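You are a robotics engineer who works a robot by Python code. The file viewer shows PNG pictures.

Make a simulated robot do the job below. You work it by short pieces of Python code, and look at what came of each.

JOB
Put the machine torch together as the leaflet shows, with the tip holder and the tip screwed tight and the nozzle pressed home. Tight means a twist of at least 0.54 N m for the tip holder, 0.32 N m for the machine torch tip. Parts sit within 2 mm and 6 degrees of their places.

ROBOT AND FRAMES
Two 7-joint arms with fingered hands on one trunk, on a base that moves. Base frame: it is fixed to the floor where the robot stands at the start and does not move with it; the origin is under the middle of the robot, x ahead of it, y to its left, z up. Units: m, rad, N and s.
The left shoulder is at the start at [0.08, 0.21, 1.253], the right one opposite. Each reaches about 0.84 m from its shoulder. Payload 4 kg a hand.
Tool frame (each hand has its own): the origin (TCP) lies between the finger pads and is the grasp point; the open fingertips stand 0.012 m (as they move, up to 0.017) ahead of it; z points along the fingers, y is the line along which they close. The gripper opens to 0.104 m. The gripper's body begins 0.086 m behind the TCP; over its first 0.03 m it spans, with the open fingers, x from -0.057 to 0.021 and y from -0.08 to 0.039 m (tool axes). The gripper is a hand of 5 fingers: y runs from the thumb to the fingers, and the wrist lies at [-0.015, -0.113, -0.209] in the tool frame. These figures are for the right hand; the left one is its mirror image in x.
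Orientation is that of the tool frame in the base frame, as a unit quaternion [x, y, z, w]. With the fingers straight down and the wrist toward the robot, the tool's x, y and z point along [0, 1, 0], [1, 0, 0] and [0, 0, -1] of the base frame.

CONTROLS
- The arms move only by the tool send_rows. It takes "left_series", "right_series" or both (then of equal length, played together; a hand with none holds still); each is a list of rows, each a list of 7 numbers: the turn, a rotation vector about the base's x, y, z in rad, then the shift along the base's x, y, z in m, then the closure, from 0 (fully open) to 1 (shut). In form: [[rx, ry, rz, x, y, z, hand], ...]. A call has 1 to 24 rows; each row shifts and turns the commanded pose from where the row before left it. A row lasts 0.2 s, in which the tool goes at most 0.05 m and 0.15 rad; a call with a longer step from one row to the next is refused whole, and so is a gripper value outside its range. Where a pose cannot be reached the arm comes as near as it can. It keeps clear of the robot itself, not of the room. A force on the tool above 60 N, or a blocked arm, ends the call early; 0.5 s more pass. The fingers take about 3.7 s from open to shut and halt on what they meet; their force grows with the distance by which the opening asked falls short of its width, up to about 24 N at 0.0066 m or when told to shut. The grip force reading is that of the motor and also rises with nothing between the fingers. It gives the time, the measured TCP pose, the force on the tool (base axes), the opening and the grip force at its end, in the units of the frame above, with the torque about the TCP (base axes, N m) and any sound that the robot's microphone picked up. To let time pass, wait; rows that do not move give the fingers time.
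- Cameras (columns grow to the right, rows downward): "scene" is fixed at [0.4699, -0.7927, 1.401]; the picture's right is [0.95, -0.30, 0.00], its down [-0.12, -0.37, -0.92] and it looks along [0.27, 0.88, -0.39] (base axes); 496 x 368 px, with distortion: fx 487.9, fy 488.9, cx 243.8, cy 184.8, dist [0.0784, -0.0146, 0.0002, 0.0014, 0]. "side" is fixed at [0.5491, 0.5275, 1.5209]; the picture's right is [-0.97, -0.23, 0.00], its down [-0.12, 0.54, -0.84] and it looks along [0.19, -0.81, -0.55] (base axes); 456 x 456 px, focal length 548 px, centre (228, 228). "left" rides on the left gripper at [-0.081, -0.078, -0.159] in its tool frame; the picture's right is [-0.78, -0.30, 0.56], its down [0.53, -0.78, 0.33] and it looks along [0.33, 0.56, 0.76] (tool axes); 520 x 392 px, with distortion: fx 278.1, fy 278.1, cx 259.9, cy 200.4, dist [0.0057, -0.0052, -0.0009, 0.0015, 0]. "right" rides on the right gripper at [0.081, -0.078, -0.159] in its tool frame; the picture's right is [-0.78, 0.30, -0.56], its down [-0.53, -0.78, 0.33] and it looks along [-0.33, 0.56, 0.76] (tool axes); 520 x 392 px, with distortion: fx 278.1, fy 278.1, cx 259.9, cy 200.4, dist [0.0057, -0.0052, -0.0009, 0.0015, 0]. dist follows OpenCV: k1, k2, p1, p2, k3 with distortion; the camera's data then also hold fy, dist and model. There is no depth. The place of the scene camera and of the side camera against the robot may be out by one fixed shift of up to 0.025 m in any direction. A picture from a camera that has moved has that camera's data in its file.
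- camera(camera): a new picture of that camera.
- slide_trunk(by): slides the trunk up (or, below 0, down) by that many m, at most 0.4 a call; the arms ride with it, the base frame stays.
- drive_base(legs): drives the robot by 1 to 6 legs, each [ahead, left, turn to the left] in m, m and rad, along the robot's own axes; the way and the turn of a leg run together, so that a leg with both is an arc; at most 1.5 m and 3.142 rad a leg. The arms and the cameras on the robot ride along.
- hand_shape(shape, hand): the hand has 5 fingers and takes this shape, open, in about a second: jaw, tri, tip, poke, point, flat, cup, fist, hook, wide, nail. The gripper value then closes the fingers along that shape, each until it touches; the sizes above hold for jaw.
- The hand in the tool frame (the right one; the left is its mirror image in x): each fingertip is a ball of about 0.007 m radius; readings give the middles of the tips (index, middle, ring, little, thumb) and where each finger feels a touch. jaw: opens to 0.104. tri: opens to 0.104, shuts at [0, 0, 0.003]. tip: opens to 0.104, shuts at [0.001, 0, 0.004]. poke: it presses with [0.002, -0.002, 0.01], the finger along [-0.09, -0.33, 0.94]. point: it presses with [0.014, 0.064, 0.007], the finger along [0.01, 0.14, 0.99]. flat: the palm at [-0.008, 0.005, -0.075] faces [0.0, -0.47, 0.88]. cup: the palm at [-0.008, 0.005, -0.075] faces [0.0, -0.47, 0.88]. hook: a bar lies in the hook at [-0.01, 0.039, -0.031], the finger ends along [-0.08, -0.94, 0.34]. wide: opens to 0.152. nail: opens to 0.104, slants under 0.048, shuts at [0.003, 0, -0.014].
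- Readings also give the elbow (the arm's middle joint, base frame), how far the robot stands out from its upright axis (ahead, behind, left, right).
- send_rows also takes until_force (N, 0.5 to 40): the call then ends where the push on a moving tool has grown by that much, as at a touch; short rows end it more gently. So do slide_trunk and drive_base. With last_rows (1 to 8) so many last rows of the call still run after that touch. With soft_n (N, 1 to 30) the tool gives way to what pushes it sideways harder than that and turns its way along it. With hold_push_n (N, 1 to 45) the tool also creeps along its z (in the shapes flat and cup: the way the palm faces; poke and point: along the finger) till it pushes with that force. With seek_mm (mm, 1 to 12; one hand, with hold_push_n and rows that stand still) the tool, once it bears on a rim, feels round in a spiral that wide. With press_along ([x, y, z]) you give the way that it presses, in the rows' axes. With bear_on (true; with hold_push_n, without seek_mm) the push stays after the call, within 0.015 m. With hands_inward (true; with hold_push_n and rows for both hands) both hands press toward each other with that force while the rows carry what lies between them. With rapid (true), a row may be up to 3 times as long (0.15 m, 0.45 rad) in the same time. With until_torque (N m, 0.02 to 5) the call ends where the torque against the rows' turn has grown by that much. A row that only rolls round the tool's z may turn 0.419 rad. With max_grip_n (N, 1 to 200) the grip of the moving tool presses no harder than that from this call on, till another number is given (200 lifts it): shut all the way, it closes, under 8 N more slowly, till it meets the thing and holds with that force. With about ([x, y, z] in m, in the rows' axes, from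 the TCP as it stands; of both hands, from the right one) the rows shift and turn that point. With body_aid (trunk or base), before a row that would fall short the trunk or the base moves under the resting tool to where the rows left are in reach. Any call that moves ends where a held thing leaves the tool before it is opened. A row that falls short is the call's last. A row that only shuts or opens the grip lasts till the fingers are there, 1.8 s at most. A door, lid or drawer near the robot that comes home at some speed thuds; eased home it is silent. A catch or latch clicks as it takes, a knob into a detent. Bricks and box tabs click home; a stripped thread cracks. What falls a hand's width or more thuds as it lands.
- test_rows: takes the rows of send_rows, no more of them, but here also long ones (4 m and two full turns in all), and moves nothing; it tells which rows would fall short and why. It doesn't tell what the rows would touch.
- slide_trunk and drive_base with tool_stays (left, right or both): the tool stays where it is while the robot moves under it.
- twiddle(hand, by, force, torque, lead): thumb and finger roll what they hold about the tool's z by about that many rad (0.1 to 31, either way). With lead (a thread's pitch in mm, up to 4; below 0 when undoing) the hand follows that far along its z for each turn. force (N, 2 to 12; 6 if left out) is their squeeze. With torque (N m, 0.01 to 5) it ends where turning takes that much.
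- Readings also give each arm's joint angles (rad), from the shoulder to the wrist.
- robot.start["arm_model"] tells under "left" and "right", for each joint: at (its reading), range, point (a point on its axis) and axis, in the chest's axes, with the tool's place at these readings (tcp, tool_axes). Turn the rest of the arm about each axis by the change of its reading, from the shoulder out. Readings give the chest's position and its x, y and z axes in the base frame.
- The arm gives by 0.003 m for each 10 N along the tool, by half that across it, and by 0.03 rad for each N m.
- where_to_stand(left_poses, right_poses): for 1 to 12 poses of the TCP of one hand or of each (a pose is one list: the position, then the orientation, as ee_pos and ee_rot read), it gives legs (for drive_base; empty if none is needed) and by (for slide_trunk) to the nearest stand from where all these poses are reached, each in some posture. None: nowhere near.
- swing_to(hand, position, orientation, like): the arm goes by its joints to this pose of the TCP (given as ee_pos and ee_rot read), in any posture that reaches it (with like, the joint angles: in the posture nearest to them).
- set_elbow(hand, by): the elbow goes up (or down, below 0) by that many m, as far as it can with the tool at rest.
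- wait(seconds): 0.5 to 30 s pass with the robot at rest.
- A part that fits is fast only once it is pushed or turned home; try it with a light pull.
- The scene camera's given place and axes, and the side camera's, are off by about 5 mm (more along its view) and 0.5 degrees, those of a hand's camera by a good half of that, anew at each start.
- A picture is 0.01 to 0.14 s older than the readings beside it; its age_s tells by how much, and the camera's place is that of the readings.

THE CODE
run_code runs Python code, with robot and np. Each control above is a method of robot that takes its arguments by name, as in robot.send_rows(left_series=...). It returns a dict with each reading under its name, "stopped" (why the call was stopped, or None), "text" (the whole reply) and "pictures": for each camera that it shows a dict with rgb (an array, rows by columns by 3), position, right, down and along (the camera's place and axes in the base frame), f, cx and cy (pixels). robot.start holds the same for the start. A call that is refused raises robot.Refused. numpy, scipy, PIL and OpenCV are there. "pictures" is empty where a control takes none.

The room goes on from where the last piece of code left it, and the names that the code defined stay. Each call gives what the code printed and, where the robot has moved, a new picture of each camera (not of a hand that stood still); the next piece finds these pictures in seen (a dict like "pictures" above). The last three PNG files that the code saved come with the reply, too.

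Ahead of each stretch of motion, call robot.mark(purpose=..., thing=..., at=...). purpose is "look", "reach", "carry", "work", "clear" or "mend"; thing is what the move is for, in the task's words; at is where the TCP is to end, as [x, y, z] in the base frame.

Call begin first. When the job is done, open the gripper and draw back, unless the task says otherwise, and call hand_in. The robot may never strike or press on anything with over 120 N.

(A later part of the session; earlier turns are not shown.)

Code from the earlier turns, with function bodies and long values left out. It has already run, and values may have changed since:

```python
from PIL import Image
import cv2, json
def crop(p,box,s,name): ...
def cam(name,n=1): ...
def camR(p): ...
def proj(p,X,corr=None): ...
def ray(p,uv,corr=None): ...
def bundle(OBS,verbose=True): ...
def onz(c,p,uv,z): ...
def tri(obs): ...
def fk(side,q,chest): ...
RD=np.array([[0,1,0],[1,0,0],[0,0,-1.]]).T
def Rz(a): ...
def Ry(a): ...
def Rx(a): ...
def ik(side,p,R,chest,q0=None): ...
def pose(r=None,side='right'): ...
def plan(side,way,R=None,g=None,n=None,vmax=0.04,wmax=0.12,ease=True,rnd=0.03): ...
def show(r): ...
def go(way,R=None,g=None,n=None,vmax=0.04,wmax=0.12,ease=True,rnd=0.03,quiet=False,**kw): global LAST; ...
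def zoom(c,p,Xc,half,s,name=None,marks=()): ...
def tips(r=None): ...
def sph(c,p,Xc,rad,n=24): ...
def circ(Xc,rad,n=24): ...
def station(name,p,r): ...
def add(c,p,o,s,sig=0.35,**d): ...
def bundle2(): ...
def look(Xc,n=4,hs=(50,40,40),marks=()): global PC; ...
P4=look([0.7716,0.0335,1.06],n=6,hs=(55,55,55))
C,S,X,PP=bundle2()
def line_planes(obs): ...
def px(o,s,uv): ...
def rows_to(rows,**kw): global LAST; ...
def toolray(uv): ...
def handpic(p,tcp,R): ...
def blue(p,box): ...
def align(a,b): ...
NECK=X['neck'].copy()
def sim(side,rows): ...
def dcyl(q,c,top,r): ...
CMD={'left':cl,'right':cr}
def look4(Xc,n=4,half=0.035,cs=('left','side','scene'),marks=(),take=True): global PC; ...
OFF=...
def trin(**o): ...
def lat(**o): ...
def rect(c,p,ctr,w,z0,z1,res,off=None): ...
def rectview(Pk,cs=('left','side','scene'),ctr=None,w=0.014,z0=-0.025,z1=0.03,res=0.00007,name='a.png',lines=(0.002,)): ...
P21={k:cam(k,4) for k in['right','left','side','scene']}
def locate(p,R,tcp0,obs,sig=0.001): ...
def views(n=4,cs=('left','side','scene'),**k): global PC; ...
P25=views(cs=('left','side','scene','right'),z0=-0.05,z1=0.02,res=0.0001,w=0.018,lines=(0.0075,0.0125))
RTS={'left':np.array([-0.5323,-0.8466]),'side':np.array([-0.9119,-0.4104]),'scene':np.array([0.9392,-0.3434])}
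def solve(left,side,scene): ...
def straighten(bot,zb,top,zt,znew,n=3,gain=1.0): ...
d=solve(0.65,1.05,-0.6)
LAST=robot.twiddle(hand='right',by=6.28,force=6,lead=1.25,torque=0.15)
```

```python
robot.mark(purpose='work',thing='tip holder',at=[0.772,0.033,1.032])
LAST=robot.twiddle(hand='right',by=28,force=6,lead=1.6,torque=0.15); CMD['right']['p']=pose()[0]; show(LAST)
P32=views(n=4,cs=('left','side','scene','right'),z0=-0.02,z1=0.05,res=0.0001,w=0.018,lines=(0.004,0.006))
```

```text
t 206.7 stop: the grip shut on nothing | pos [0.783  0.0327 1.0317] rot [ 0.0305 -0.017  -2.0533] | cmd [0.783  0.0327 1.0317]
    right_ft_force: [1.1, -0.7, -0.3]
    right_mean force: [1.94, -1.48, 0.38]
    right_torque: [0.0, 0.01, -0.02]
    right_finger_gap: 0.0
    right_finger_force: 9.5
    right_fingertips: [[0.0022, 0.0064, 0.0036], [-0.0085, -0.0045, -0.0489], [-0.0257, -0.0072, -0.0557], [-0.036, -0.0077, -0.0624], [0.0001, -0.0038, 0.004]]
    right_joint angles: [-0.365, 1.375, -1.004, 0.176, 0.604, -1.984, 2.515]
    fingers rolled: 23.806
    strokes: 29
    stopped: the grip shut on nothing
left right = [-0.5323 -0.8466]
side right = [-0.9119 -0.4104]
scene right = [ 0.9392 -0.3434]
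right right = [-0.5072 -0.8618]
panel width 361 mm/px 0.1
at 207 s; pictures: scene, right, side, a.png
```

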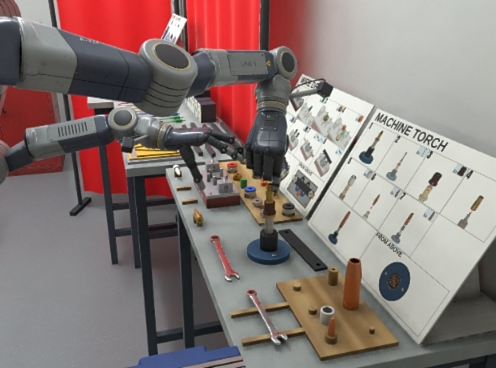

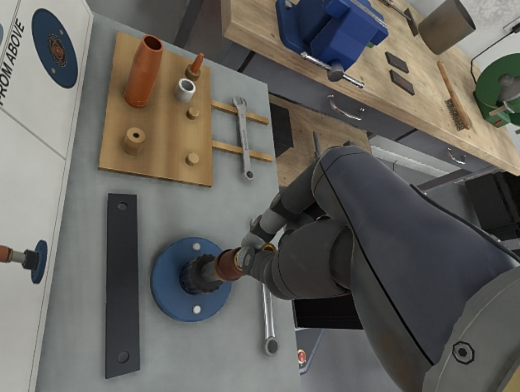

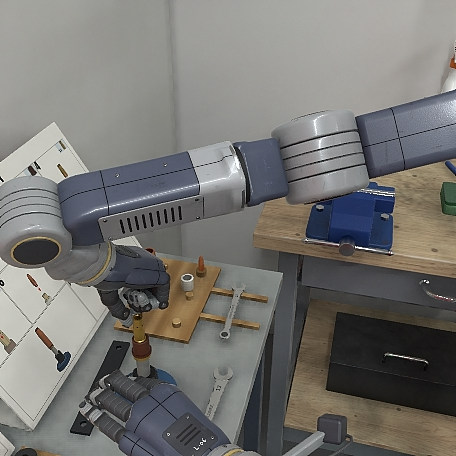

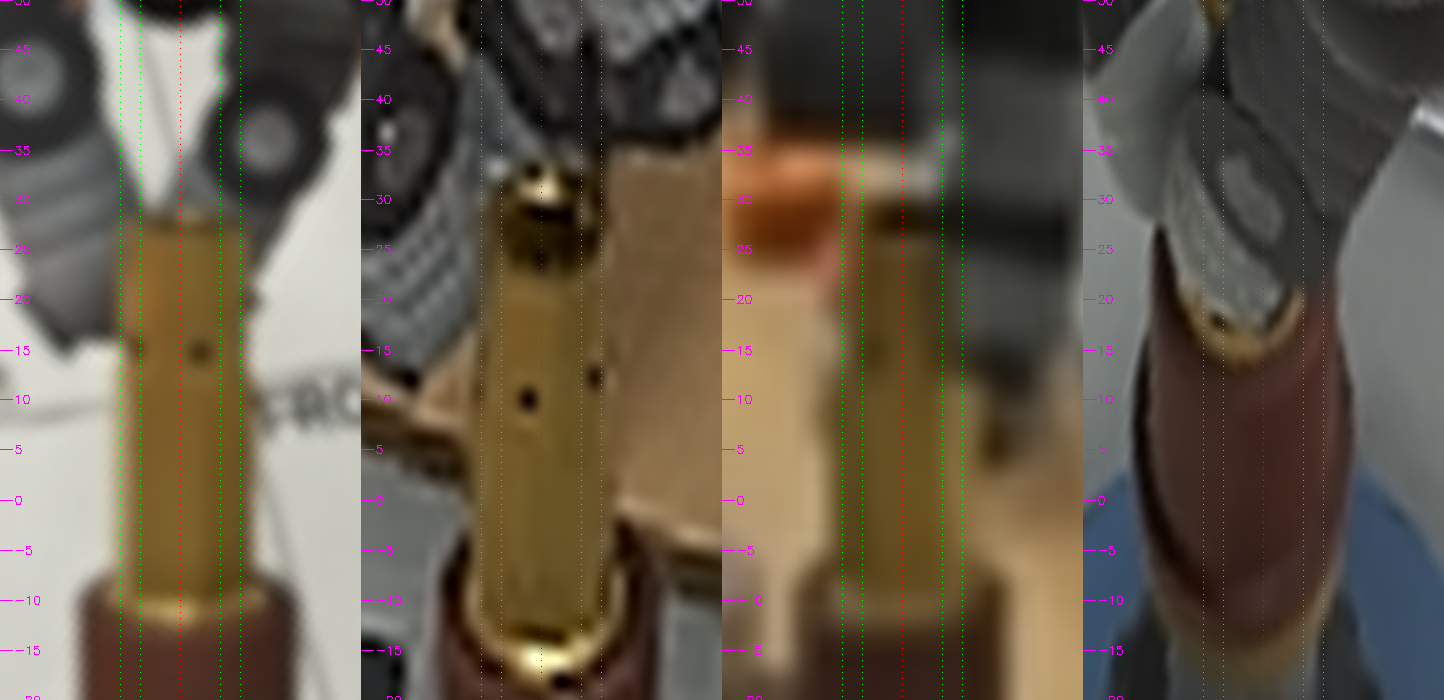

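```python
crop(P25['right'],(0,300,70,355),14,'a.png')
crop(P21['right'],(110,340,290,392),7,'b.png')
crop(P32['left'],(425,300,495,370),13,'c.png')
print(LAST['left_ee_pos'],LAST['left_ft_force'])
```

```text
[0.7104, 0.1791, 1.0159] [-0.7, -0.5, -0.8]
at 207 s; pictures: a.png, b.png, c.png
```

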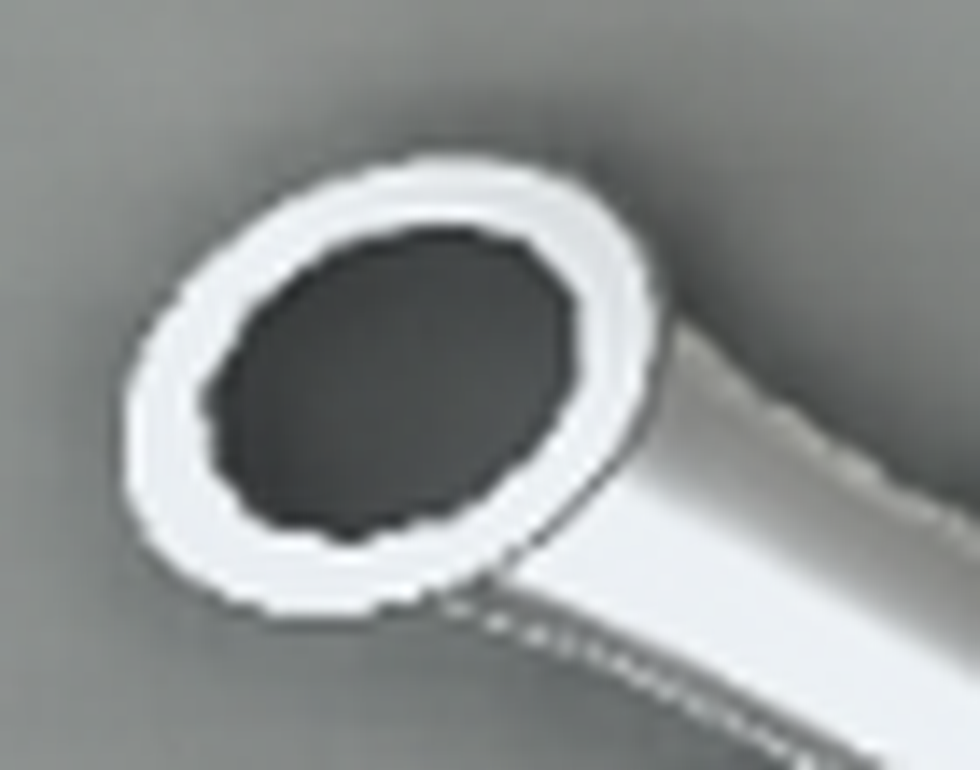

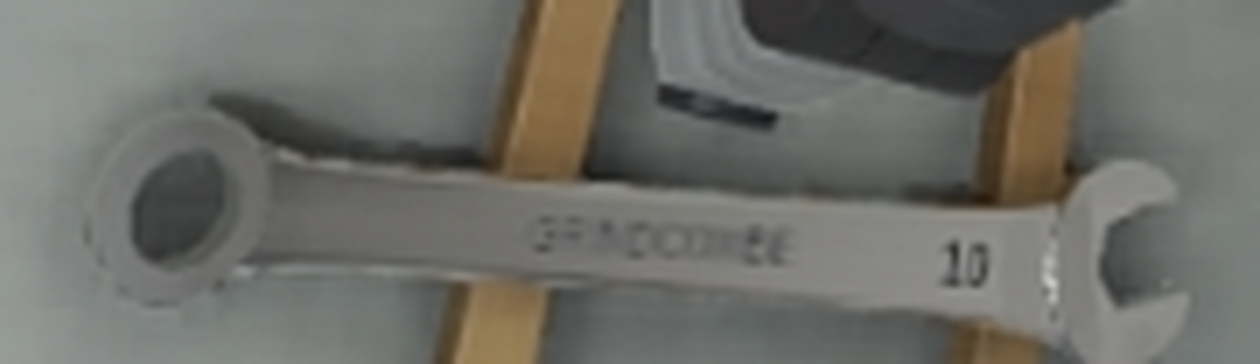

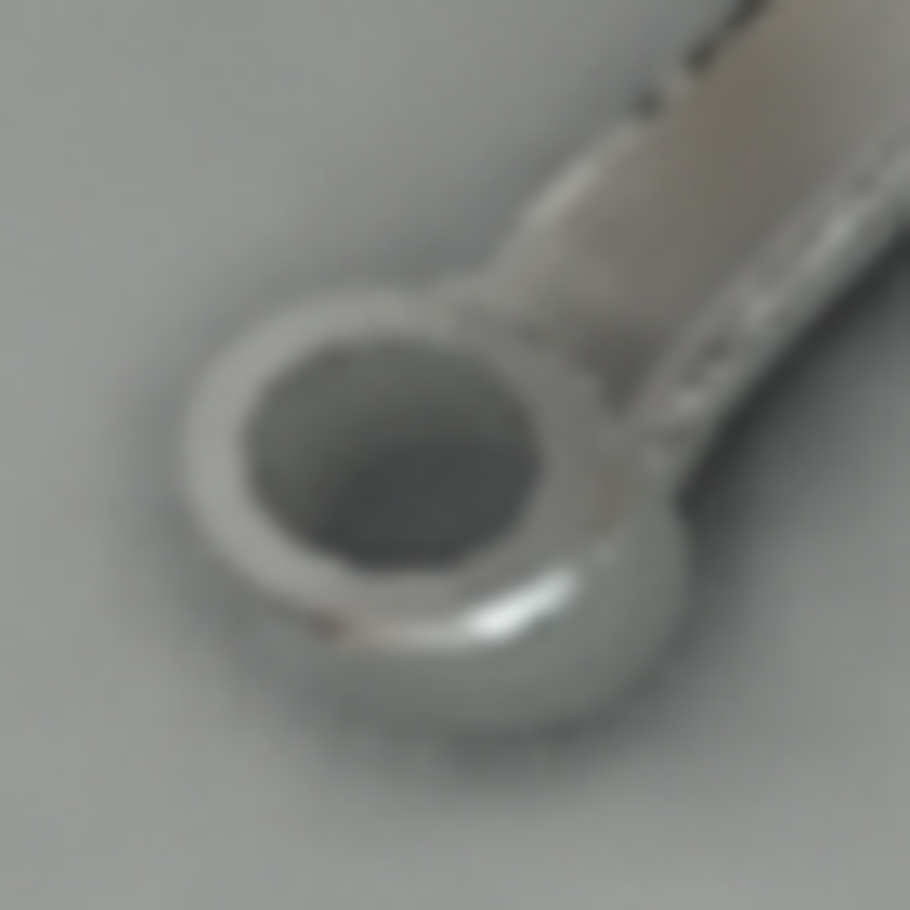

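```python
CMD['right']['p'],CMD['right']['R']=pose(); CMD['right']['g']=1.0
c=CMD['right']; p1=c['p']+0.004*c['R'][:,0]+[0,0,0.006]
RS=Rz(-0.05)@RD
robot.mark(purpose='clear',thing='tip holder',at=[float(v) for v in p1+[0,0,0.025]])
go([p1,p1+[0,0,0.025]],Rz(0.25)@c['R'],n=4,rnd=0.003)
rows,_=plan('right',[[0.72,0.035,1.075],[0.675,0.035,1.03]],RS,0.5,n=20)
t=robot.test_rows(right_series=rows)['text']; print(t)
if 'every row is in reach' in t and not LAST['stopped']:
    robot.mark(purpose='reach',thing='12 mm spanner',at=[0.675,0.04,0.88])
    go([[0.72,0.035,1.075],[0.675,0.035,1.03]],RS,0.5,n=20)
P33=views(n=6,cs=('left','side','scene','right'),z0=-0.02,z1=0.05,res=0.0001,w=0.018,lines=(0.004,0.006)); R33=LAST
zoom('right',P33['right'],[0.675,0.04,0.885],(100,80),6,'b.png'); zoom('side',P33['side'],[0.675,0.04,0.885],60,8,'c.png');
```

```text
t 207.8 stop: stopped in row 4 (right hand): the held thing left the tool; the commanded pose is now the measured one | pos [0.7859 0.0306 1.058 ] rot [ 0.0343 -0.0114 -1.8434] | cmd [0.7859 0.0306 1.058 ]
    right_ft_force: [0.2, 0.6, -0.7]
    right_torque: [0.02, -0.01, 0.0]
    right_finger_gap: 0.0
    right_finger_force: 7.5
    right_fingertips: [[0.0022, 0.0064, 0.0036], [-0.0082, -0.0031, -0.0585], [-0.0242, -0.0058, -0.0639], [-0.0364, -0.0058, -0.07], [-0.0004, -0.004, 0.0022]]
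    right_joint angles: [-0.223, 1.407, -1.358, 0.476, 0.906, -2.012, 2.459]
    right joints allow a turn about the tool's z of: [0.175, -4.189]
    stopped in row 4 (right hand): the held thing left the tool; the commanded pose is now the measured one
every row is in reach
right fingertips at the last pose, as now bent (base frame): [[0.682, 0.038, 1.025], [0.672, 0.028, 1.088], [0.669, 0.011, 1.094], [0.668, 0.0, 1.1], [0.672, 0.036, 1.028]]
left right = [-0.5323 -0.8466]
side right = [-0.9119 -0.4104]
scene right = [ 0.9392 -0.3434]
right right = [-0.4155  0.9096]
panel width 361 mm/px 0.1
b.png right origin (156, 220) scale 6
c.png side origin (149, 351) scale 8
at 208 s; pictures: scene, right, side, a.png, b.png, c.png
```

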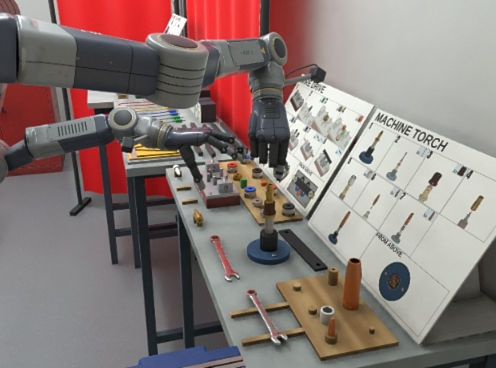

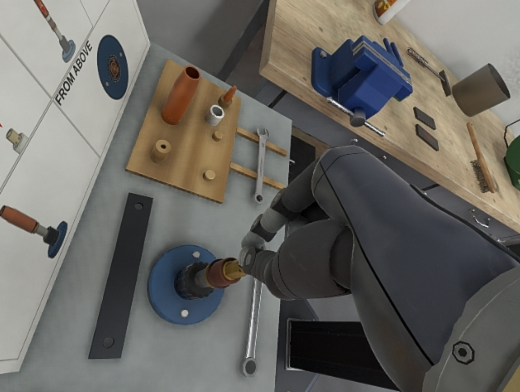

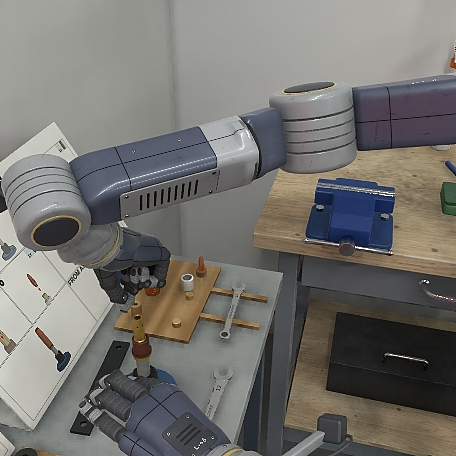

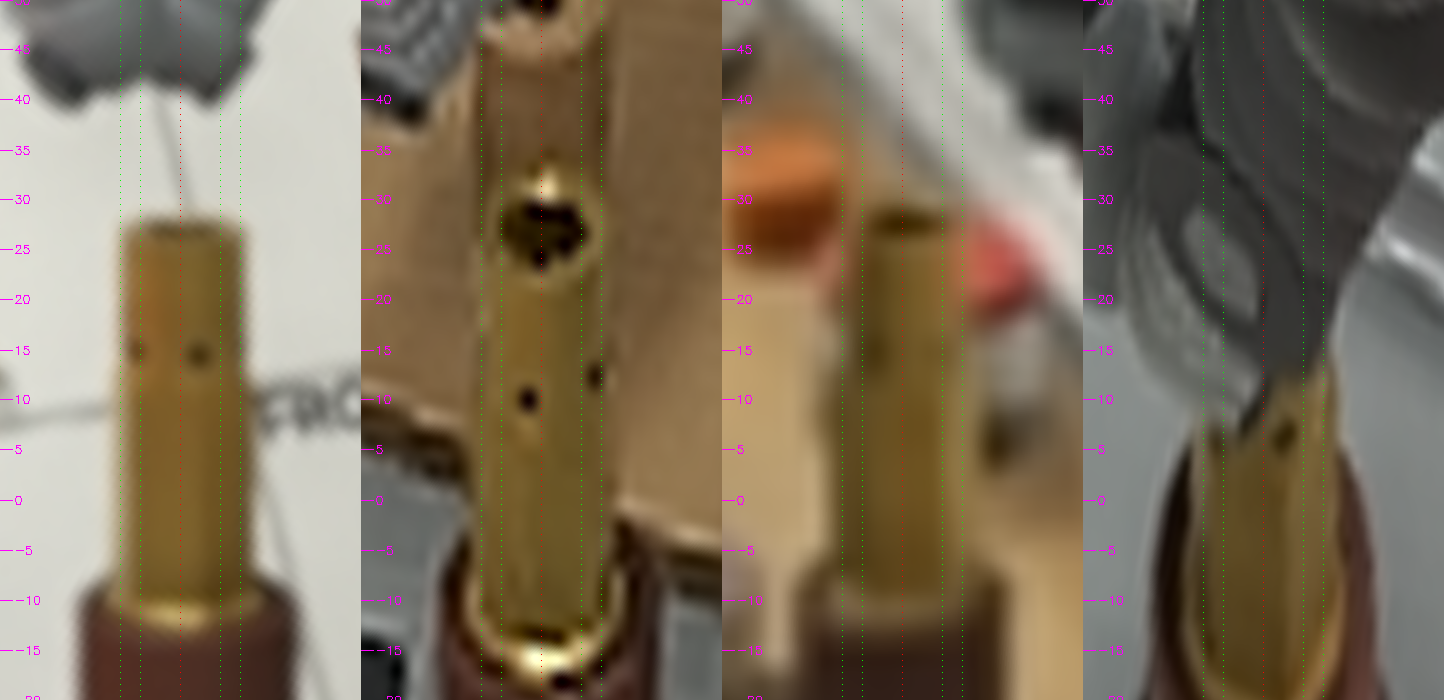

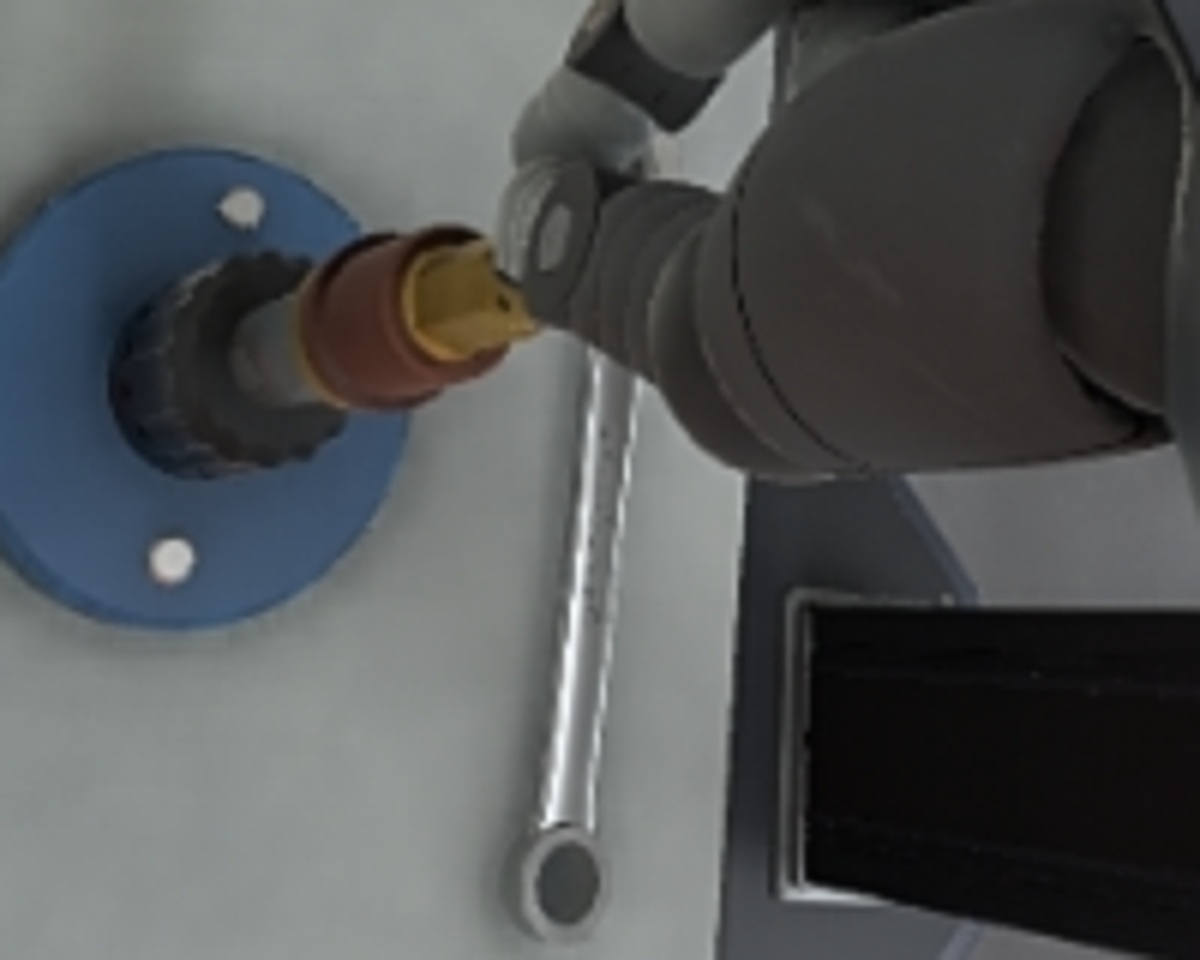

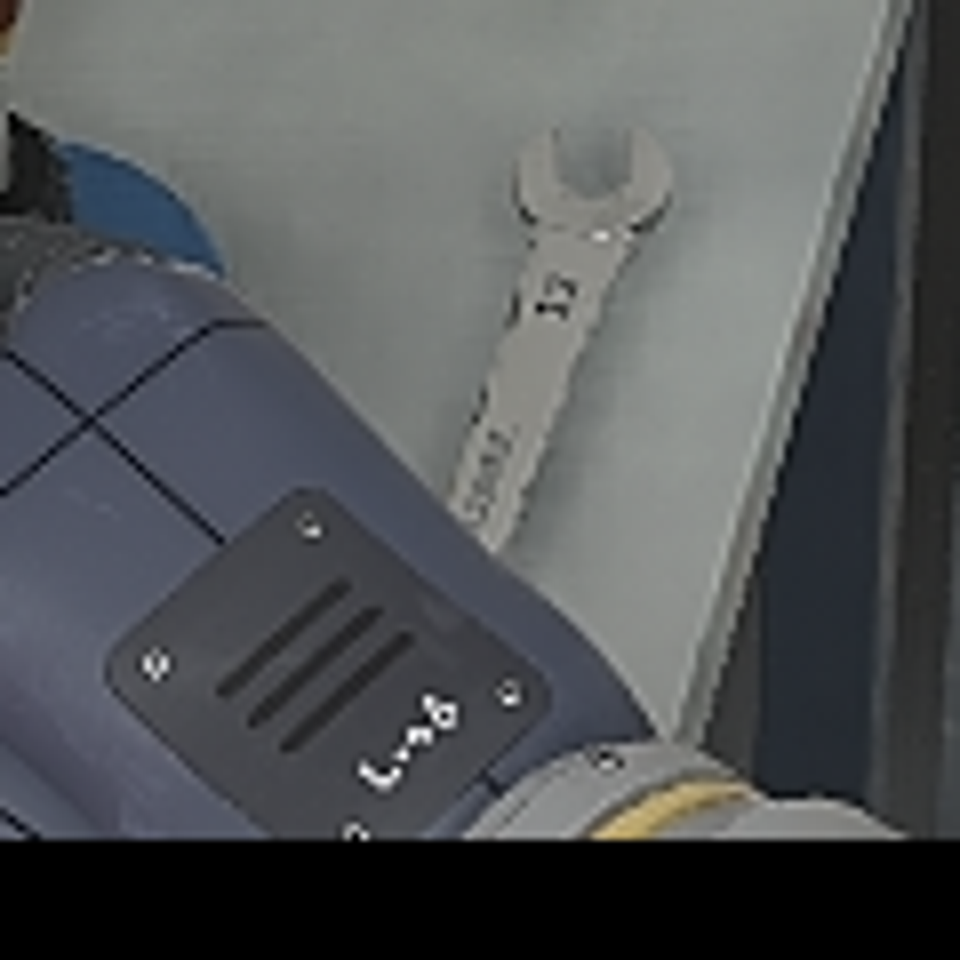

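```python
robot.mark(purpose='reach',thing='12 mm spanner',at=[0.675,0.04,0.88])
go([[0.72,0.035,1.075],[0.675,0.035,1.01]],RS,0.5,n=20)
LAST=robot.hand_shape(shape='nail',hand='right'); CMD['right']['g']=0
P34={c:cam(c,6) for c in['right','left','side','scene']}; R34=LAST
zoom('right',P34['right'],[0.675,0.04,0.885],(100,80),6,'b.png'); zoom('scene',P34['scene'],[0.675,0.04,0.885],32,15,'c.png');
crop(P4['right'],(20,312,190,392),7,'a.png')
```

```text
t 212.8 stop: None | pos [0.6744 0.0349 1.0082] rot [ 0.      0.0057 -0.0481] | cmd [0.675 0.035 1.01 ]
    right_ft_force: [0.1, 0.1, -0.3]
    right_torque: [-0.03, 0.02, -0.02]
    right_finger_gap: 0.0516
    right_finger_force: 0.0
    right_fingertips: [[0.0005, 0.0325, 0.0042], [-0.0089, -0.0033, -0.0465], [-0.0254, -0.0065, -0.0559], [-0.0359, -0.0087, -0.0609], [-0.0006, -0.034, 0.0034]]
    right_joint angles: [0.429, 1.541, -1.99, 1.847, 0.731, -1.218, 1.763]
    right joints allow a turn about the tool's z of: [1.92, -0.873]
b.png right origin (84, 191) scale 6
c.png scene origin (190, 224) scale 15
at 214 s; pictures: scene, right, side, b.png, c.png, a.png
```

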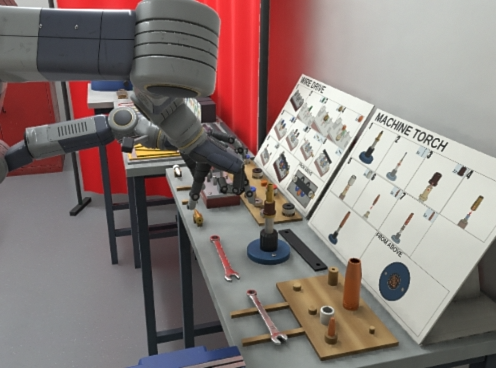

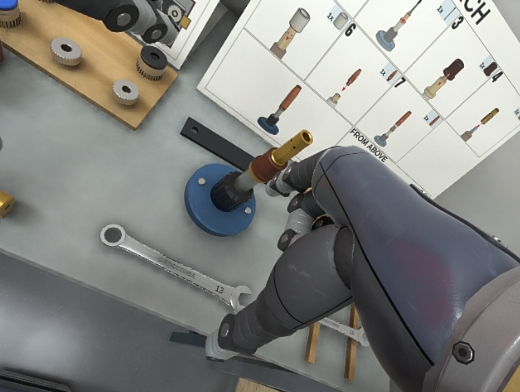

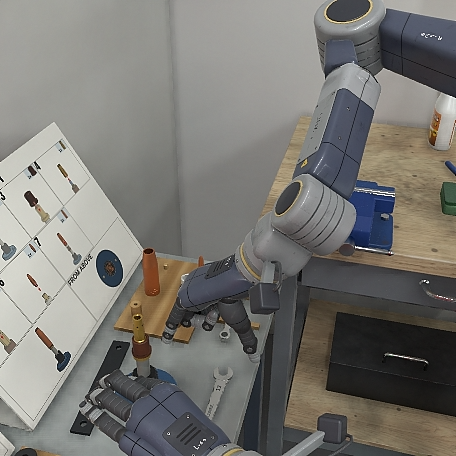

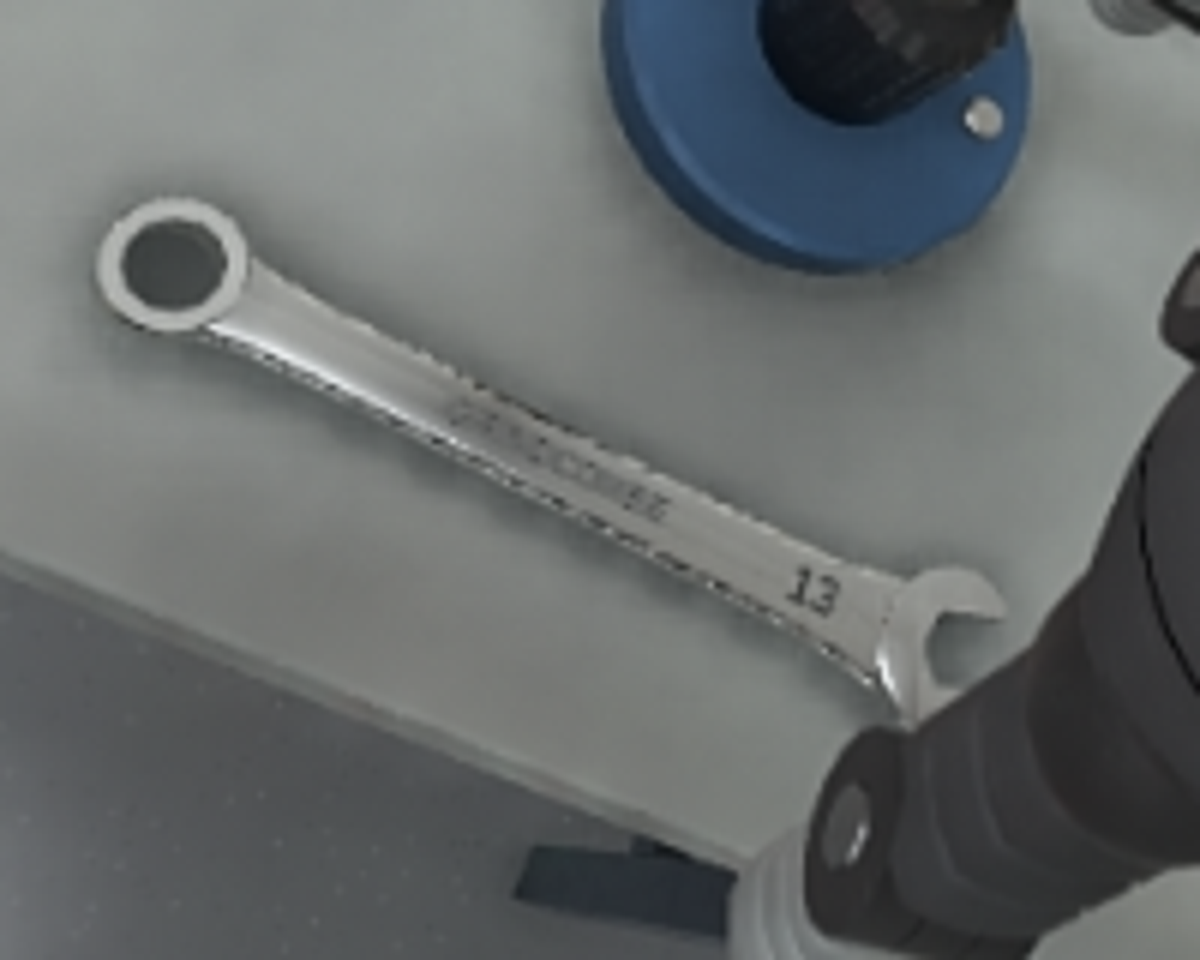

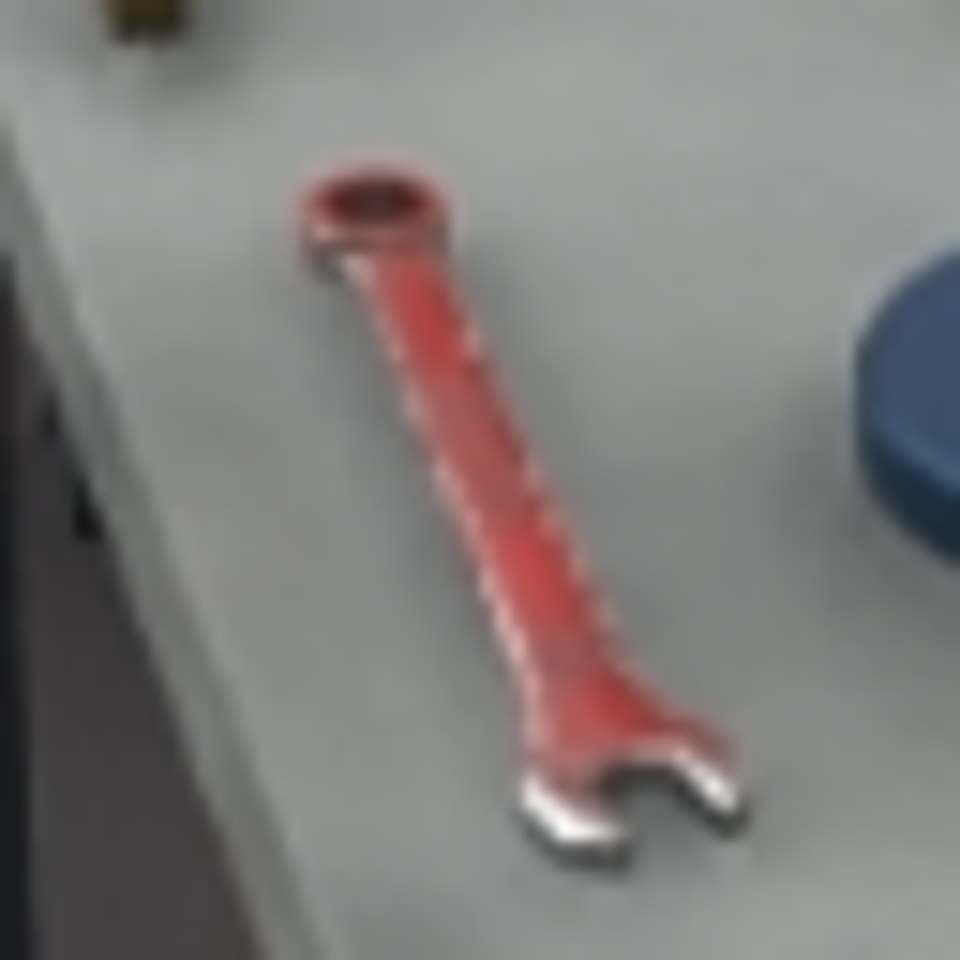

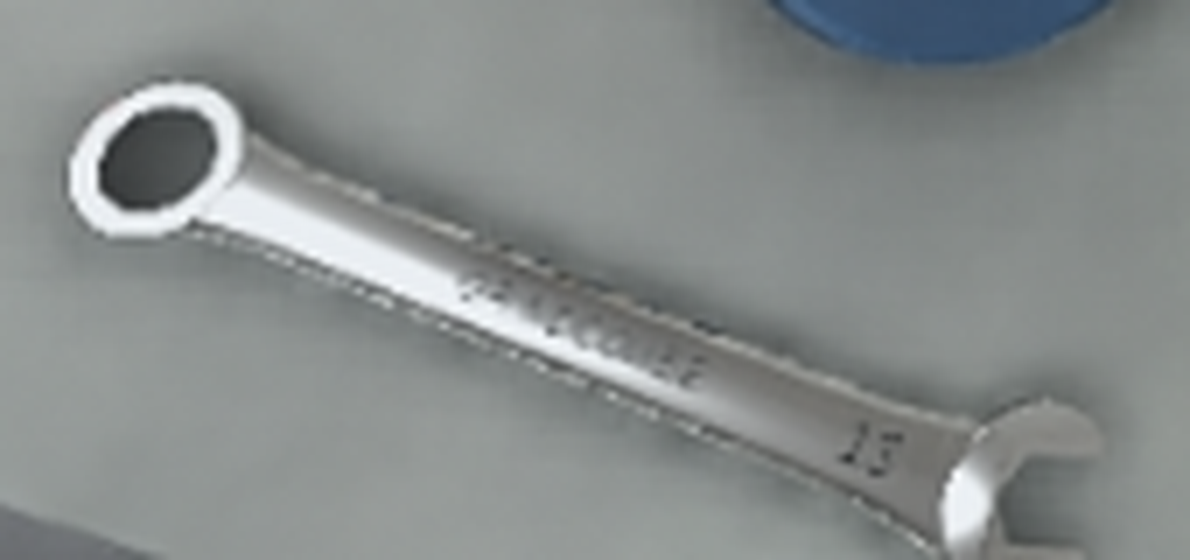

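```python
R=pose()[1]
tcp=locate(P34['right'],R,pose()[0],[('s2',px((84,191),6,(983,117))),('s1',(201.3,180.6))])
H34=handpic(P34['right'],tcp,R); H33=P33['right']; L=P33['left']
ring13,e=tri([('right',H34,px((84,191),6,(173,264))),('scene',P34['scene'],px((190,224),15,(375,201))),('left',L,px((425,300),13,(393,453))-OFF['left']),('right',H33,px((156,220),6,(567,881))),('right',PP['4'],px((20,312),7,(157,159)))]); print(ring13,e)
txt,e=tri([('right',H34,px((84,191),6,(813,590))),('side',P33['side'],px((149,351),8,(556,299))),('right',PP['4'],px((20,312),7,(871,452)))]); print(txt,e)
def topview(c,p,ctr,wx,wy,res,off=0,R=np.eye(3)):
    # picture up = +x, picture left = +y
    a=np.arange(wx,-wx-res/2,-res); b=np.arange(wy,-wy-res/2,-res); B,A=np.meshgrid(b,a)
    W=np.array(ctr)+np.c_[A.ravel(),B.ravel(),0*A.ravel()]@R.T
    uv=proj(p,W,C[c])+off
    return cv2.remap(p['rgb'],uv[:,0].reshape(A.shape).astype(np.float32),uv[:,1].reshape(A.shape).astype(np.float32),cv2.INTER_CUBIC)
ims=[topview(c,p,ring13,0.016,0.016,0.0001,off) for c,p,off in(('right',H34,0),('right',H33,0),('left',L,OFF['left']),('scene',P34['scene'],0))]
Image.fromarray(np.hstack(ims)).save('a.png')
ctr=[0.675,0.04,0.887]
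ims=[topview(c,p,ctr,0.022,0.1,0.00016,off) for c,p,off in(('right',H34,0),('right',H33,0),('left',L,OFF['left']),('right',PP['4'],0))]
Image.fromarray(np.vstack(ims)).save('b.png')
```

```text
located [0.6741 0.0356 1.0081] vs [0.6745 0.0349 1.0082] res [ 0.32 -0.16 -0.4   0.16]
[0.6779 0.1161 0.8887] [0.0003, 0.0009, 0.0003, 0.0001, 0.0004]
[ 0.6732 -0.0034  0.8846] [0.0003, 0.0004, 0.0007]
at 214 s; pictures: a.png, b.png
```

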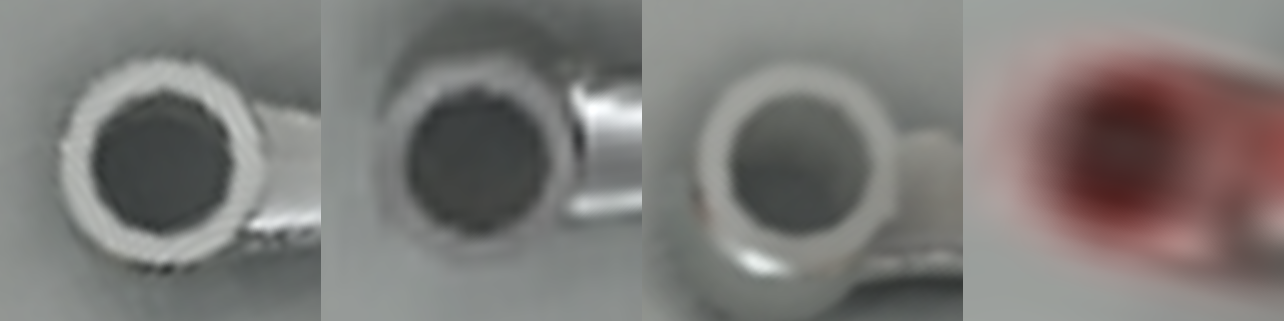

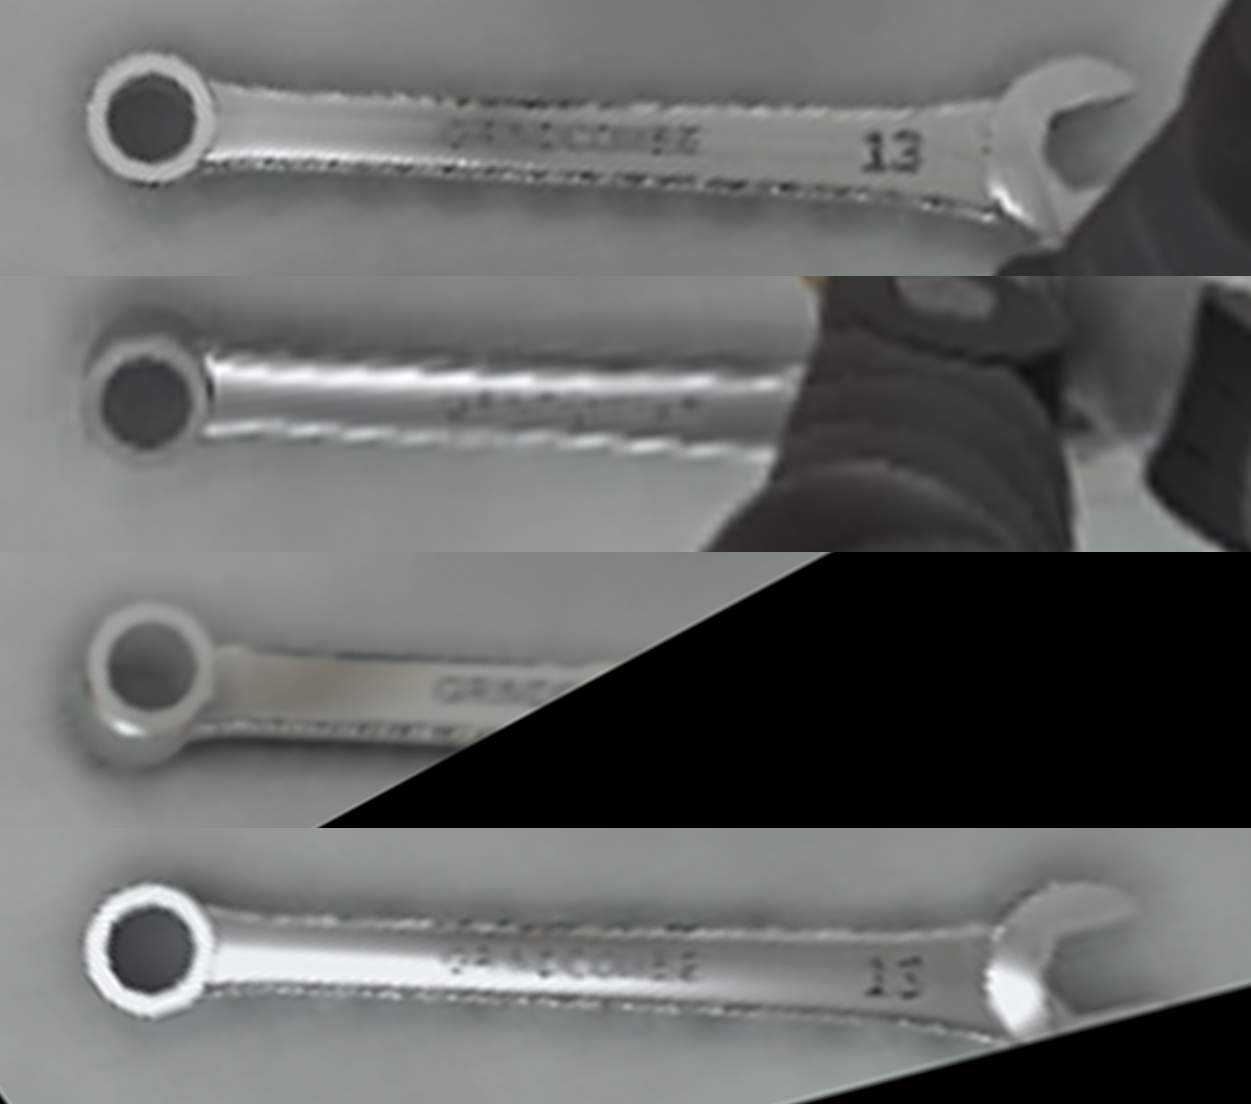

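```python
CMD['right']['p']=tcp.copy(); CMD['right']['R']=R.copy()
RS=Rz(-0.039)@RD
robot.mark(purpose='reach',thing='13 mm spanner',at=[0.674,0.034,0.874])
go([0.673,0.034,0.925],RS,g=0.82,n=14); print(LAST['right_elbow'])
go([0.674,0.034,0.879],n=5)
g=0.82
P35=look4([0.685,0.04,0.885],cs=('right','left','scene'),half=0.06); R35=LAST
```

```text
t 217.4 stop: None | pos [0.675  0.0335 0.9263] rot [-0.0014  0.0014 -0.0424] | cmd [0.673 0.034 0.925]
    right_ft_force: [-0.5, 0.1, 0.4]
    right_torque: [-0.01, 0.0, 0.01]
    right_finger_gap: 0.0221
    right_finger_force: 3.1
    right_fingertips: [[0.0028, 0.0171, -0.0136], [-0.0089, -0.0033, -0.0465], [-0.0256, -0.0069, -0.0546], [-0.0357, -0.0078, -0.0607], [0.0018, -0.0191, -0.0154]]
    right_joint angles: [0.394, 1.358, -2.145, 1.7, 0.515, -1.121, 1.852]
    right joints allow a turn about the tool's z of: [2.094, -6.283]
[0.5474, -0.2414, 1.2844]
t 218.8 stop: None | pos [0.6755 0.033  0.8801] rot [-0.0014  0.0042 -0.0424] | cmd [0.674 0.034 0.879]
    right_ft_force: [0.5, -0.5, -0.1]
    right_torque: [0.02, -0.02, -0.03]
    right_finger_gap: 0.0187
    right_finger_force: 0.1
    right_fingertips: [[0.0028, 0.0171, -0.0136], [-0.0089, -0.0033, -0.0465], [-0.0256, -0.0069, -0.0546], [-0.0376, -0.0088, -0.0604], [0.0016, -0.0183, -0.015]]
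    right_joint angles: [0.368, 1.258, -2.203, 1.587, 0.424, -1.061, 1.892]
    right joints allow a turn about the tool's z of: [1.396, -3.84]
a.png right origin (166, 146) scale 5
b.png left origin (436, 186) scale 5
c.png scene origin (198, 227) scale 15
at 219 s; pictures: scene, right, side, a.png, b.png, c.png
```

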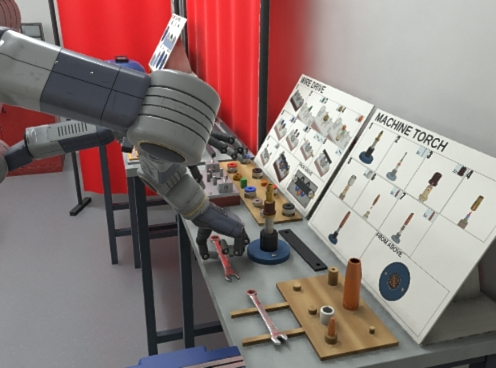

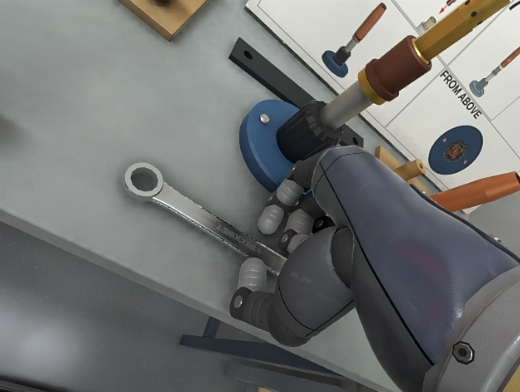

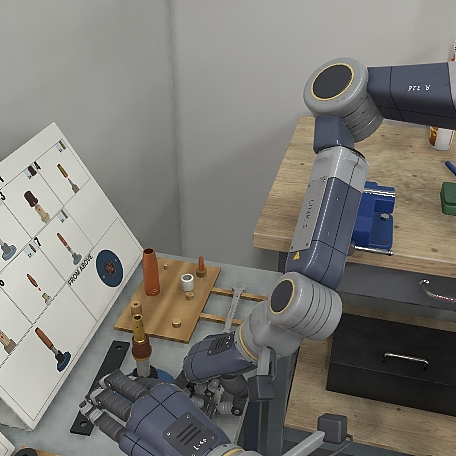

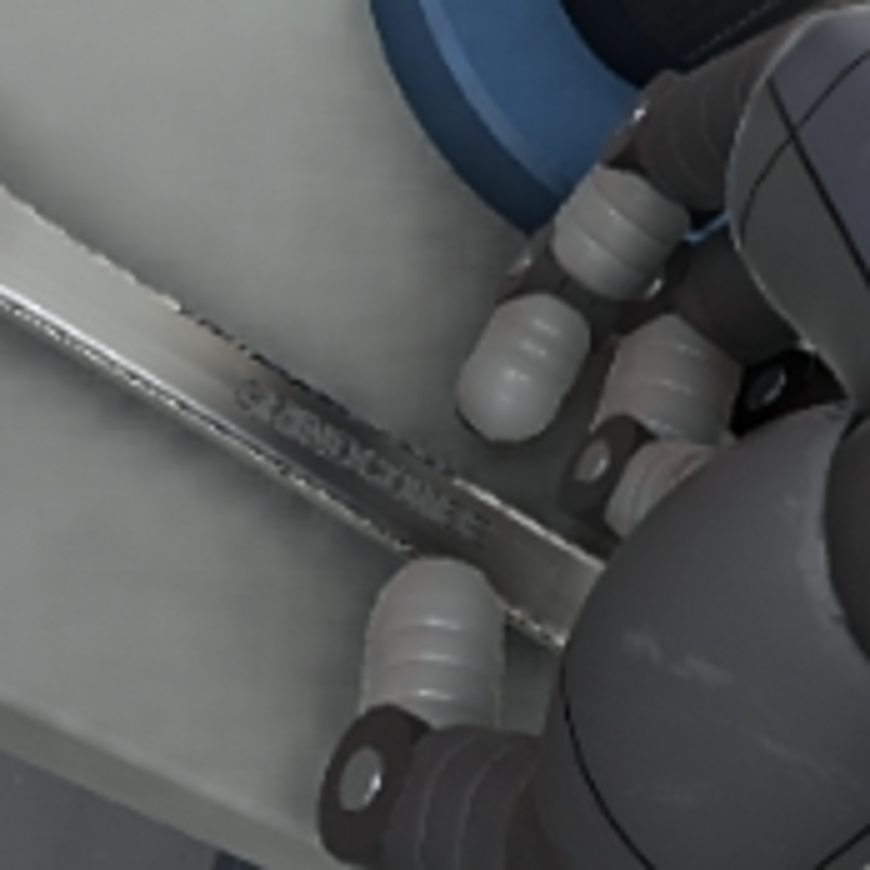

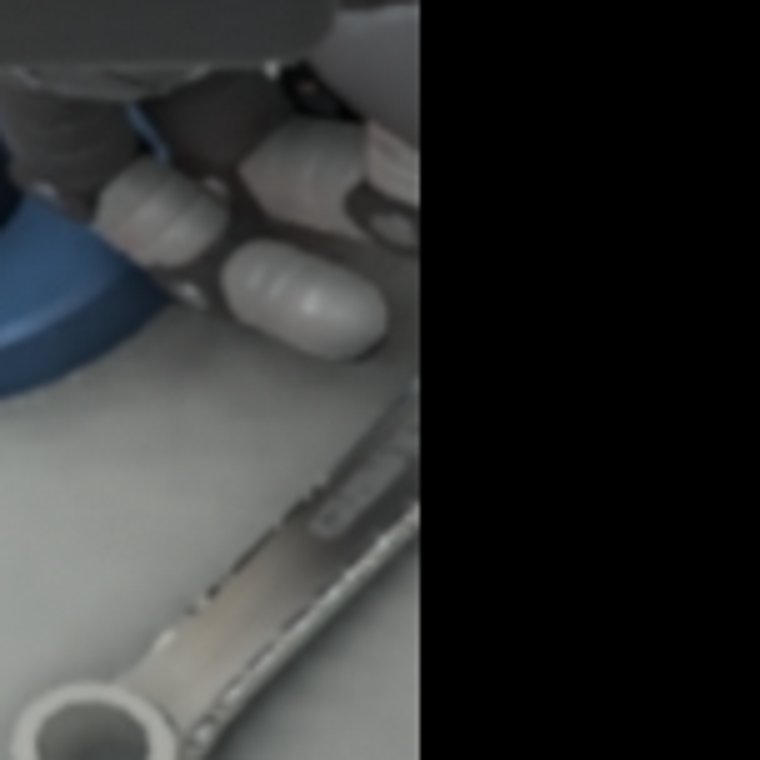

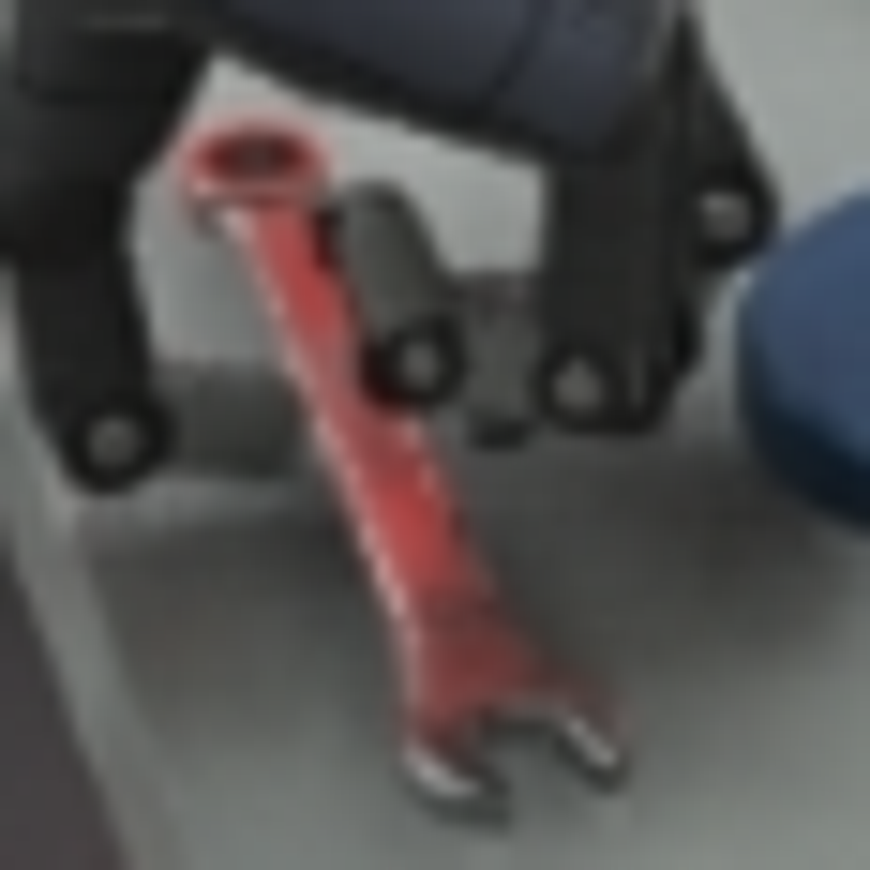

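```python
r=rows_to([[0,0,0,-0.0003,0.0003,-0.0015,g]]*3+[[0,0,0,0,0,-0.001,g]]*6,until_force=3)
if pose()[0][2]<0.8762:
    r=rows_to([[0,0,0,0,0,0,1.0]]*3,max_grip_n=10,hold_push_n=3)
P36=look4([0.678,0.04,0.885],cs=('right','left','scene'),half=0.04); R36=LAST
```

```text
t 221.1 stop: stopped in row 9 (right hand): the force on the tool changed by as much as was asked; the commanded pose now lies on the row's line, as far along as the tool got | pos [0.6752 0.0339 0.8738] rot [-0.0014  0.0014 -0.0424] | cmd [0.6752 0.0339 0.8738]
    right_ft_force: [0.1, -0.1, 0.8]
    right_torque: [-0.01, -0.04, 0.01]
    right_finger_gap: 0.0187
    right_finger_force: 0.1
    right_fingertips: [[0.0028, 0.0171, -0.0136], [-0.0089, -0.0033, -0.0465], [-0.0256, -0.0069, -0.0546], [-0.0376, -0.0088, -0.0604], [0.0016, -0.0183, -0.015]]
    right_joint angles: [0.363, 1.237, -2.204, 1.567, 0.408, -1.058, 1.895]
    right joints allow a turn about the tool's z of: [1.396, -3.665]
    stopped in row 9 (right hand): the force on the tool changed by as much as was asked; the commanded pose now lies on the row's line, as far along as the tool got
t 222.7 stop: None | pos [0.6756 0.034  0.8736] rot [-0.0014  0.0014 -0.0424] | cmd [0.6756 0.034  0.8736]
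    right_ft_force: [-0.2, 0.2, 2.9]
    right_mean force: [0.12, -0.56, 3.14]
    right_torque: [0.0, -0.01, 0.0]
    right_finger_gap: 0.0089
    right_finger_force: 5.3
    right_fingertips: [[0.0037, 0.0107, -0.0136], [-0.0092, -0.0039, -0.0528], [-0.0246, -0.0059, -0.0606], [-0.0367, -0.0071, -0.0655], [0.0018, -0.0127, -0.0163]]
    right_touch: [[0.004, 0.0064, -0.0117], -, -, -, [0.0035, -0.0081, -0.0124]]
    right_joint angles: [0.361, 1.236, -2.204, 1.566, 0.408, -1.056, 1.894]
    right joints allow a turn about the tool's z of: [1.396, -3.665]
a.png right origin (195, 180) scale 7
b.png left origin (471, 213) scale 8
c.png scene origin (204, 237) scale 23
at 223 s; pictures: scene, right, side, a.png, b.png, c.png
```

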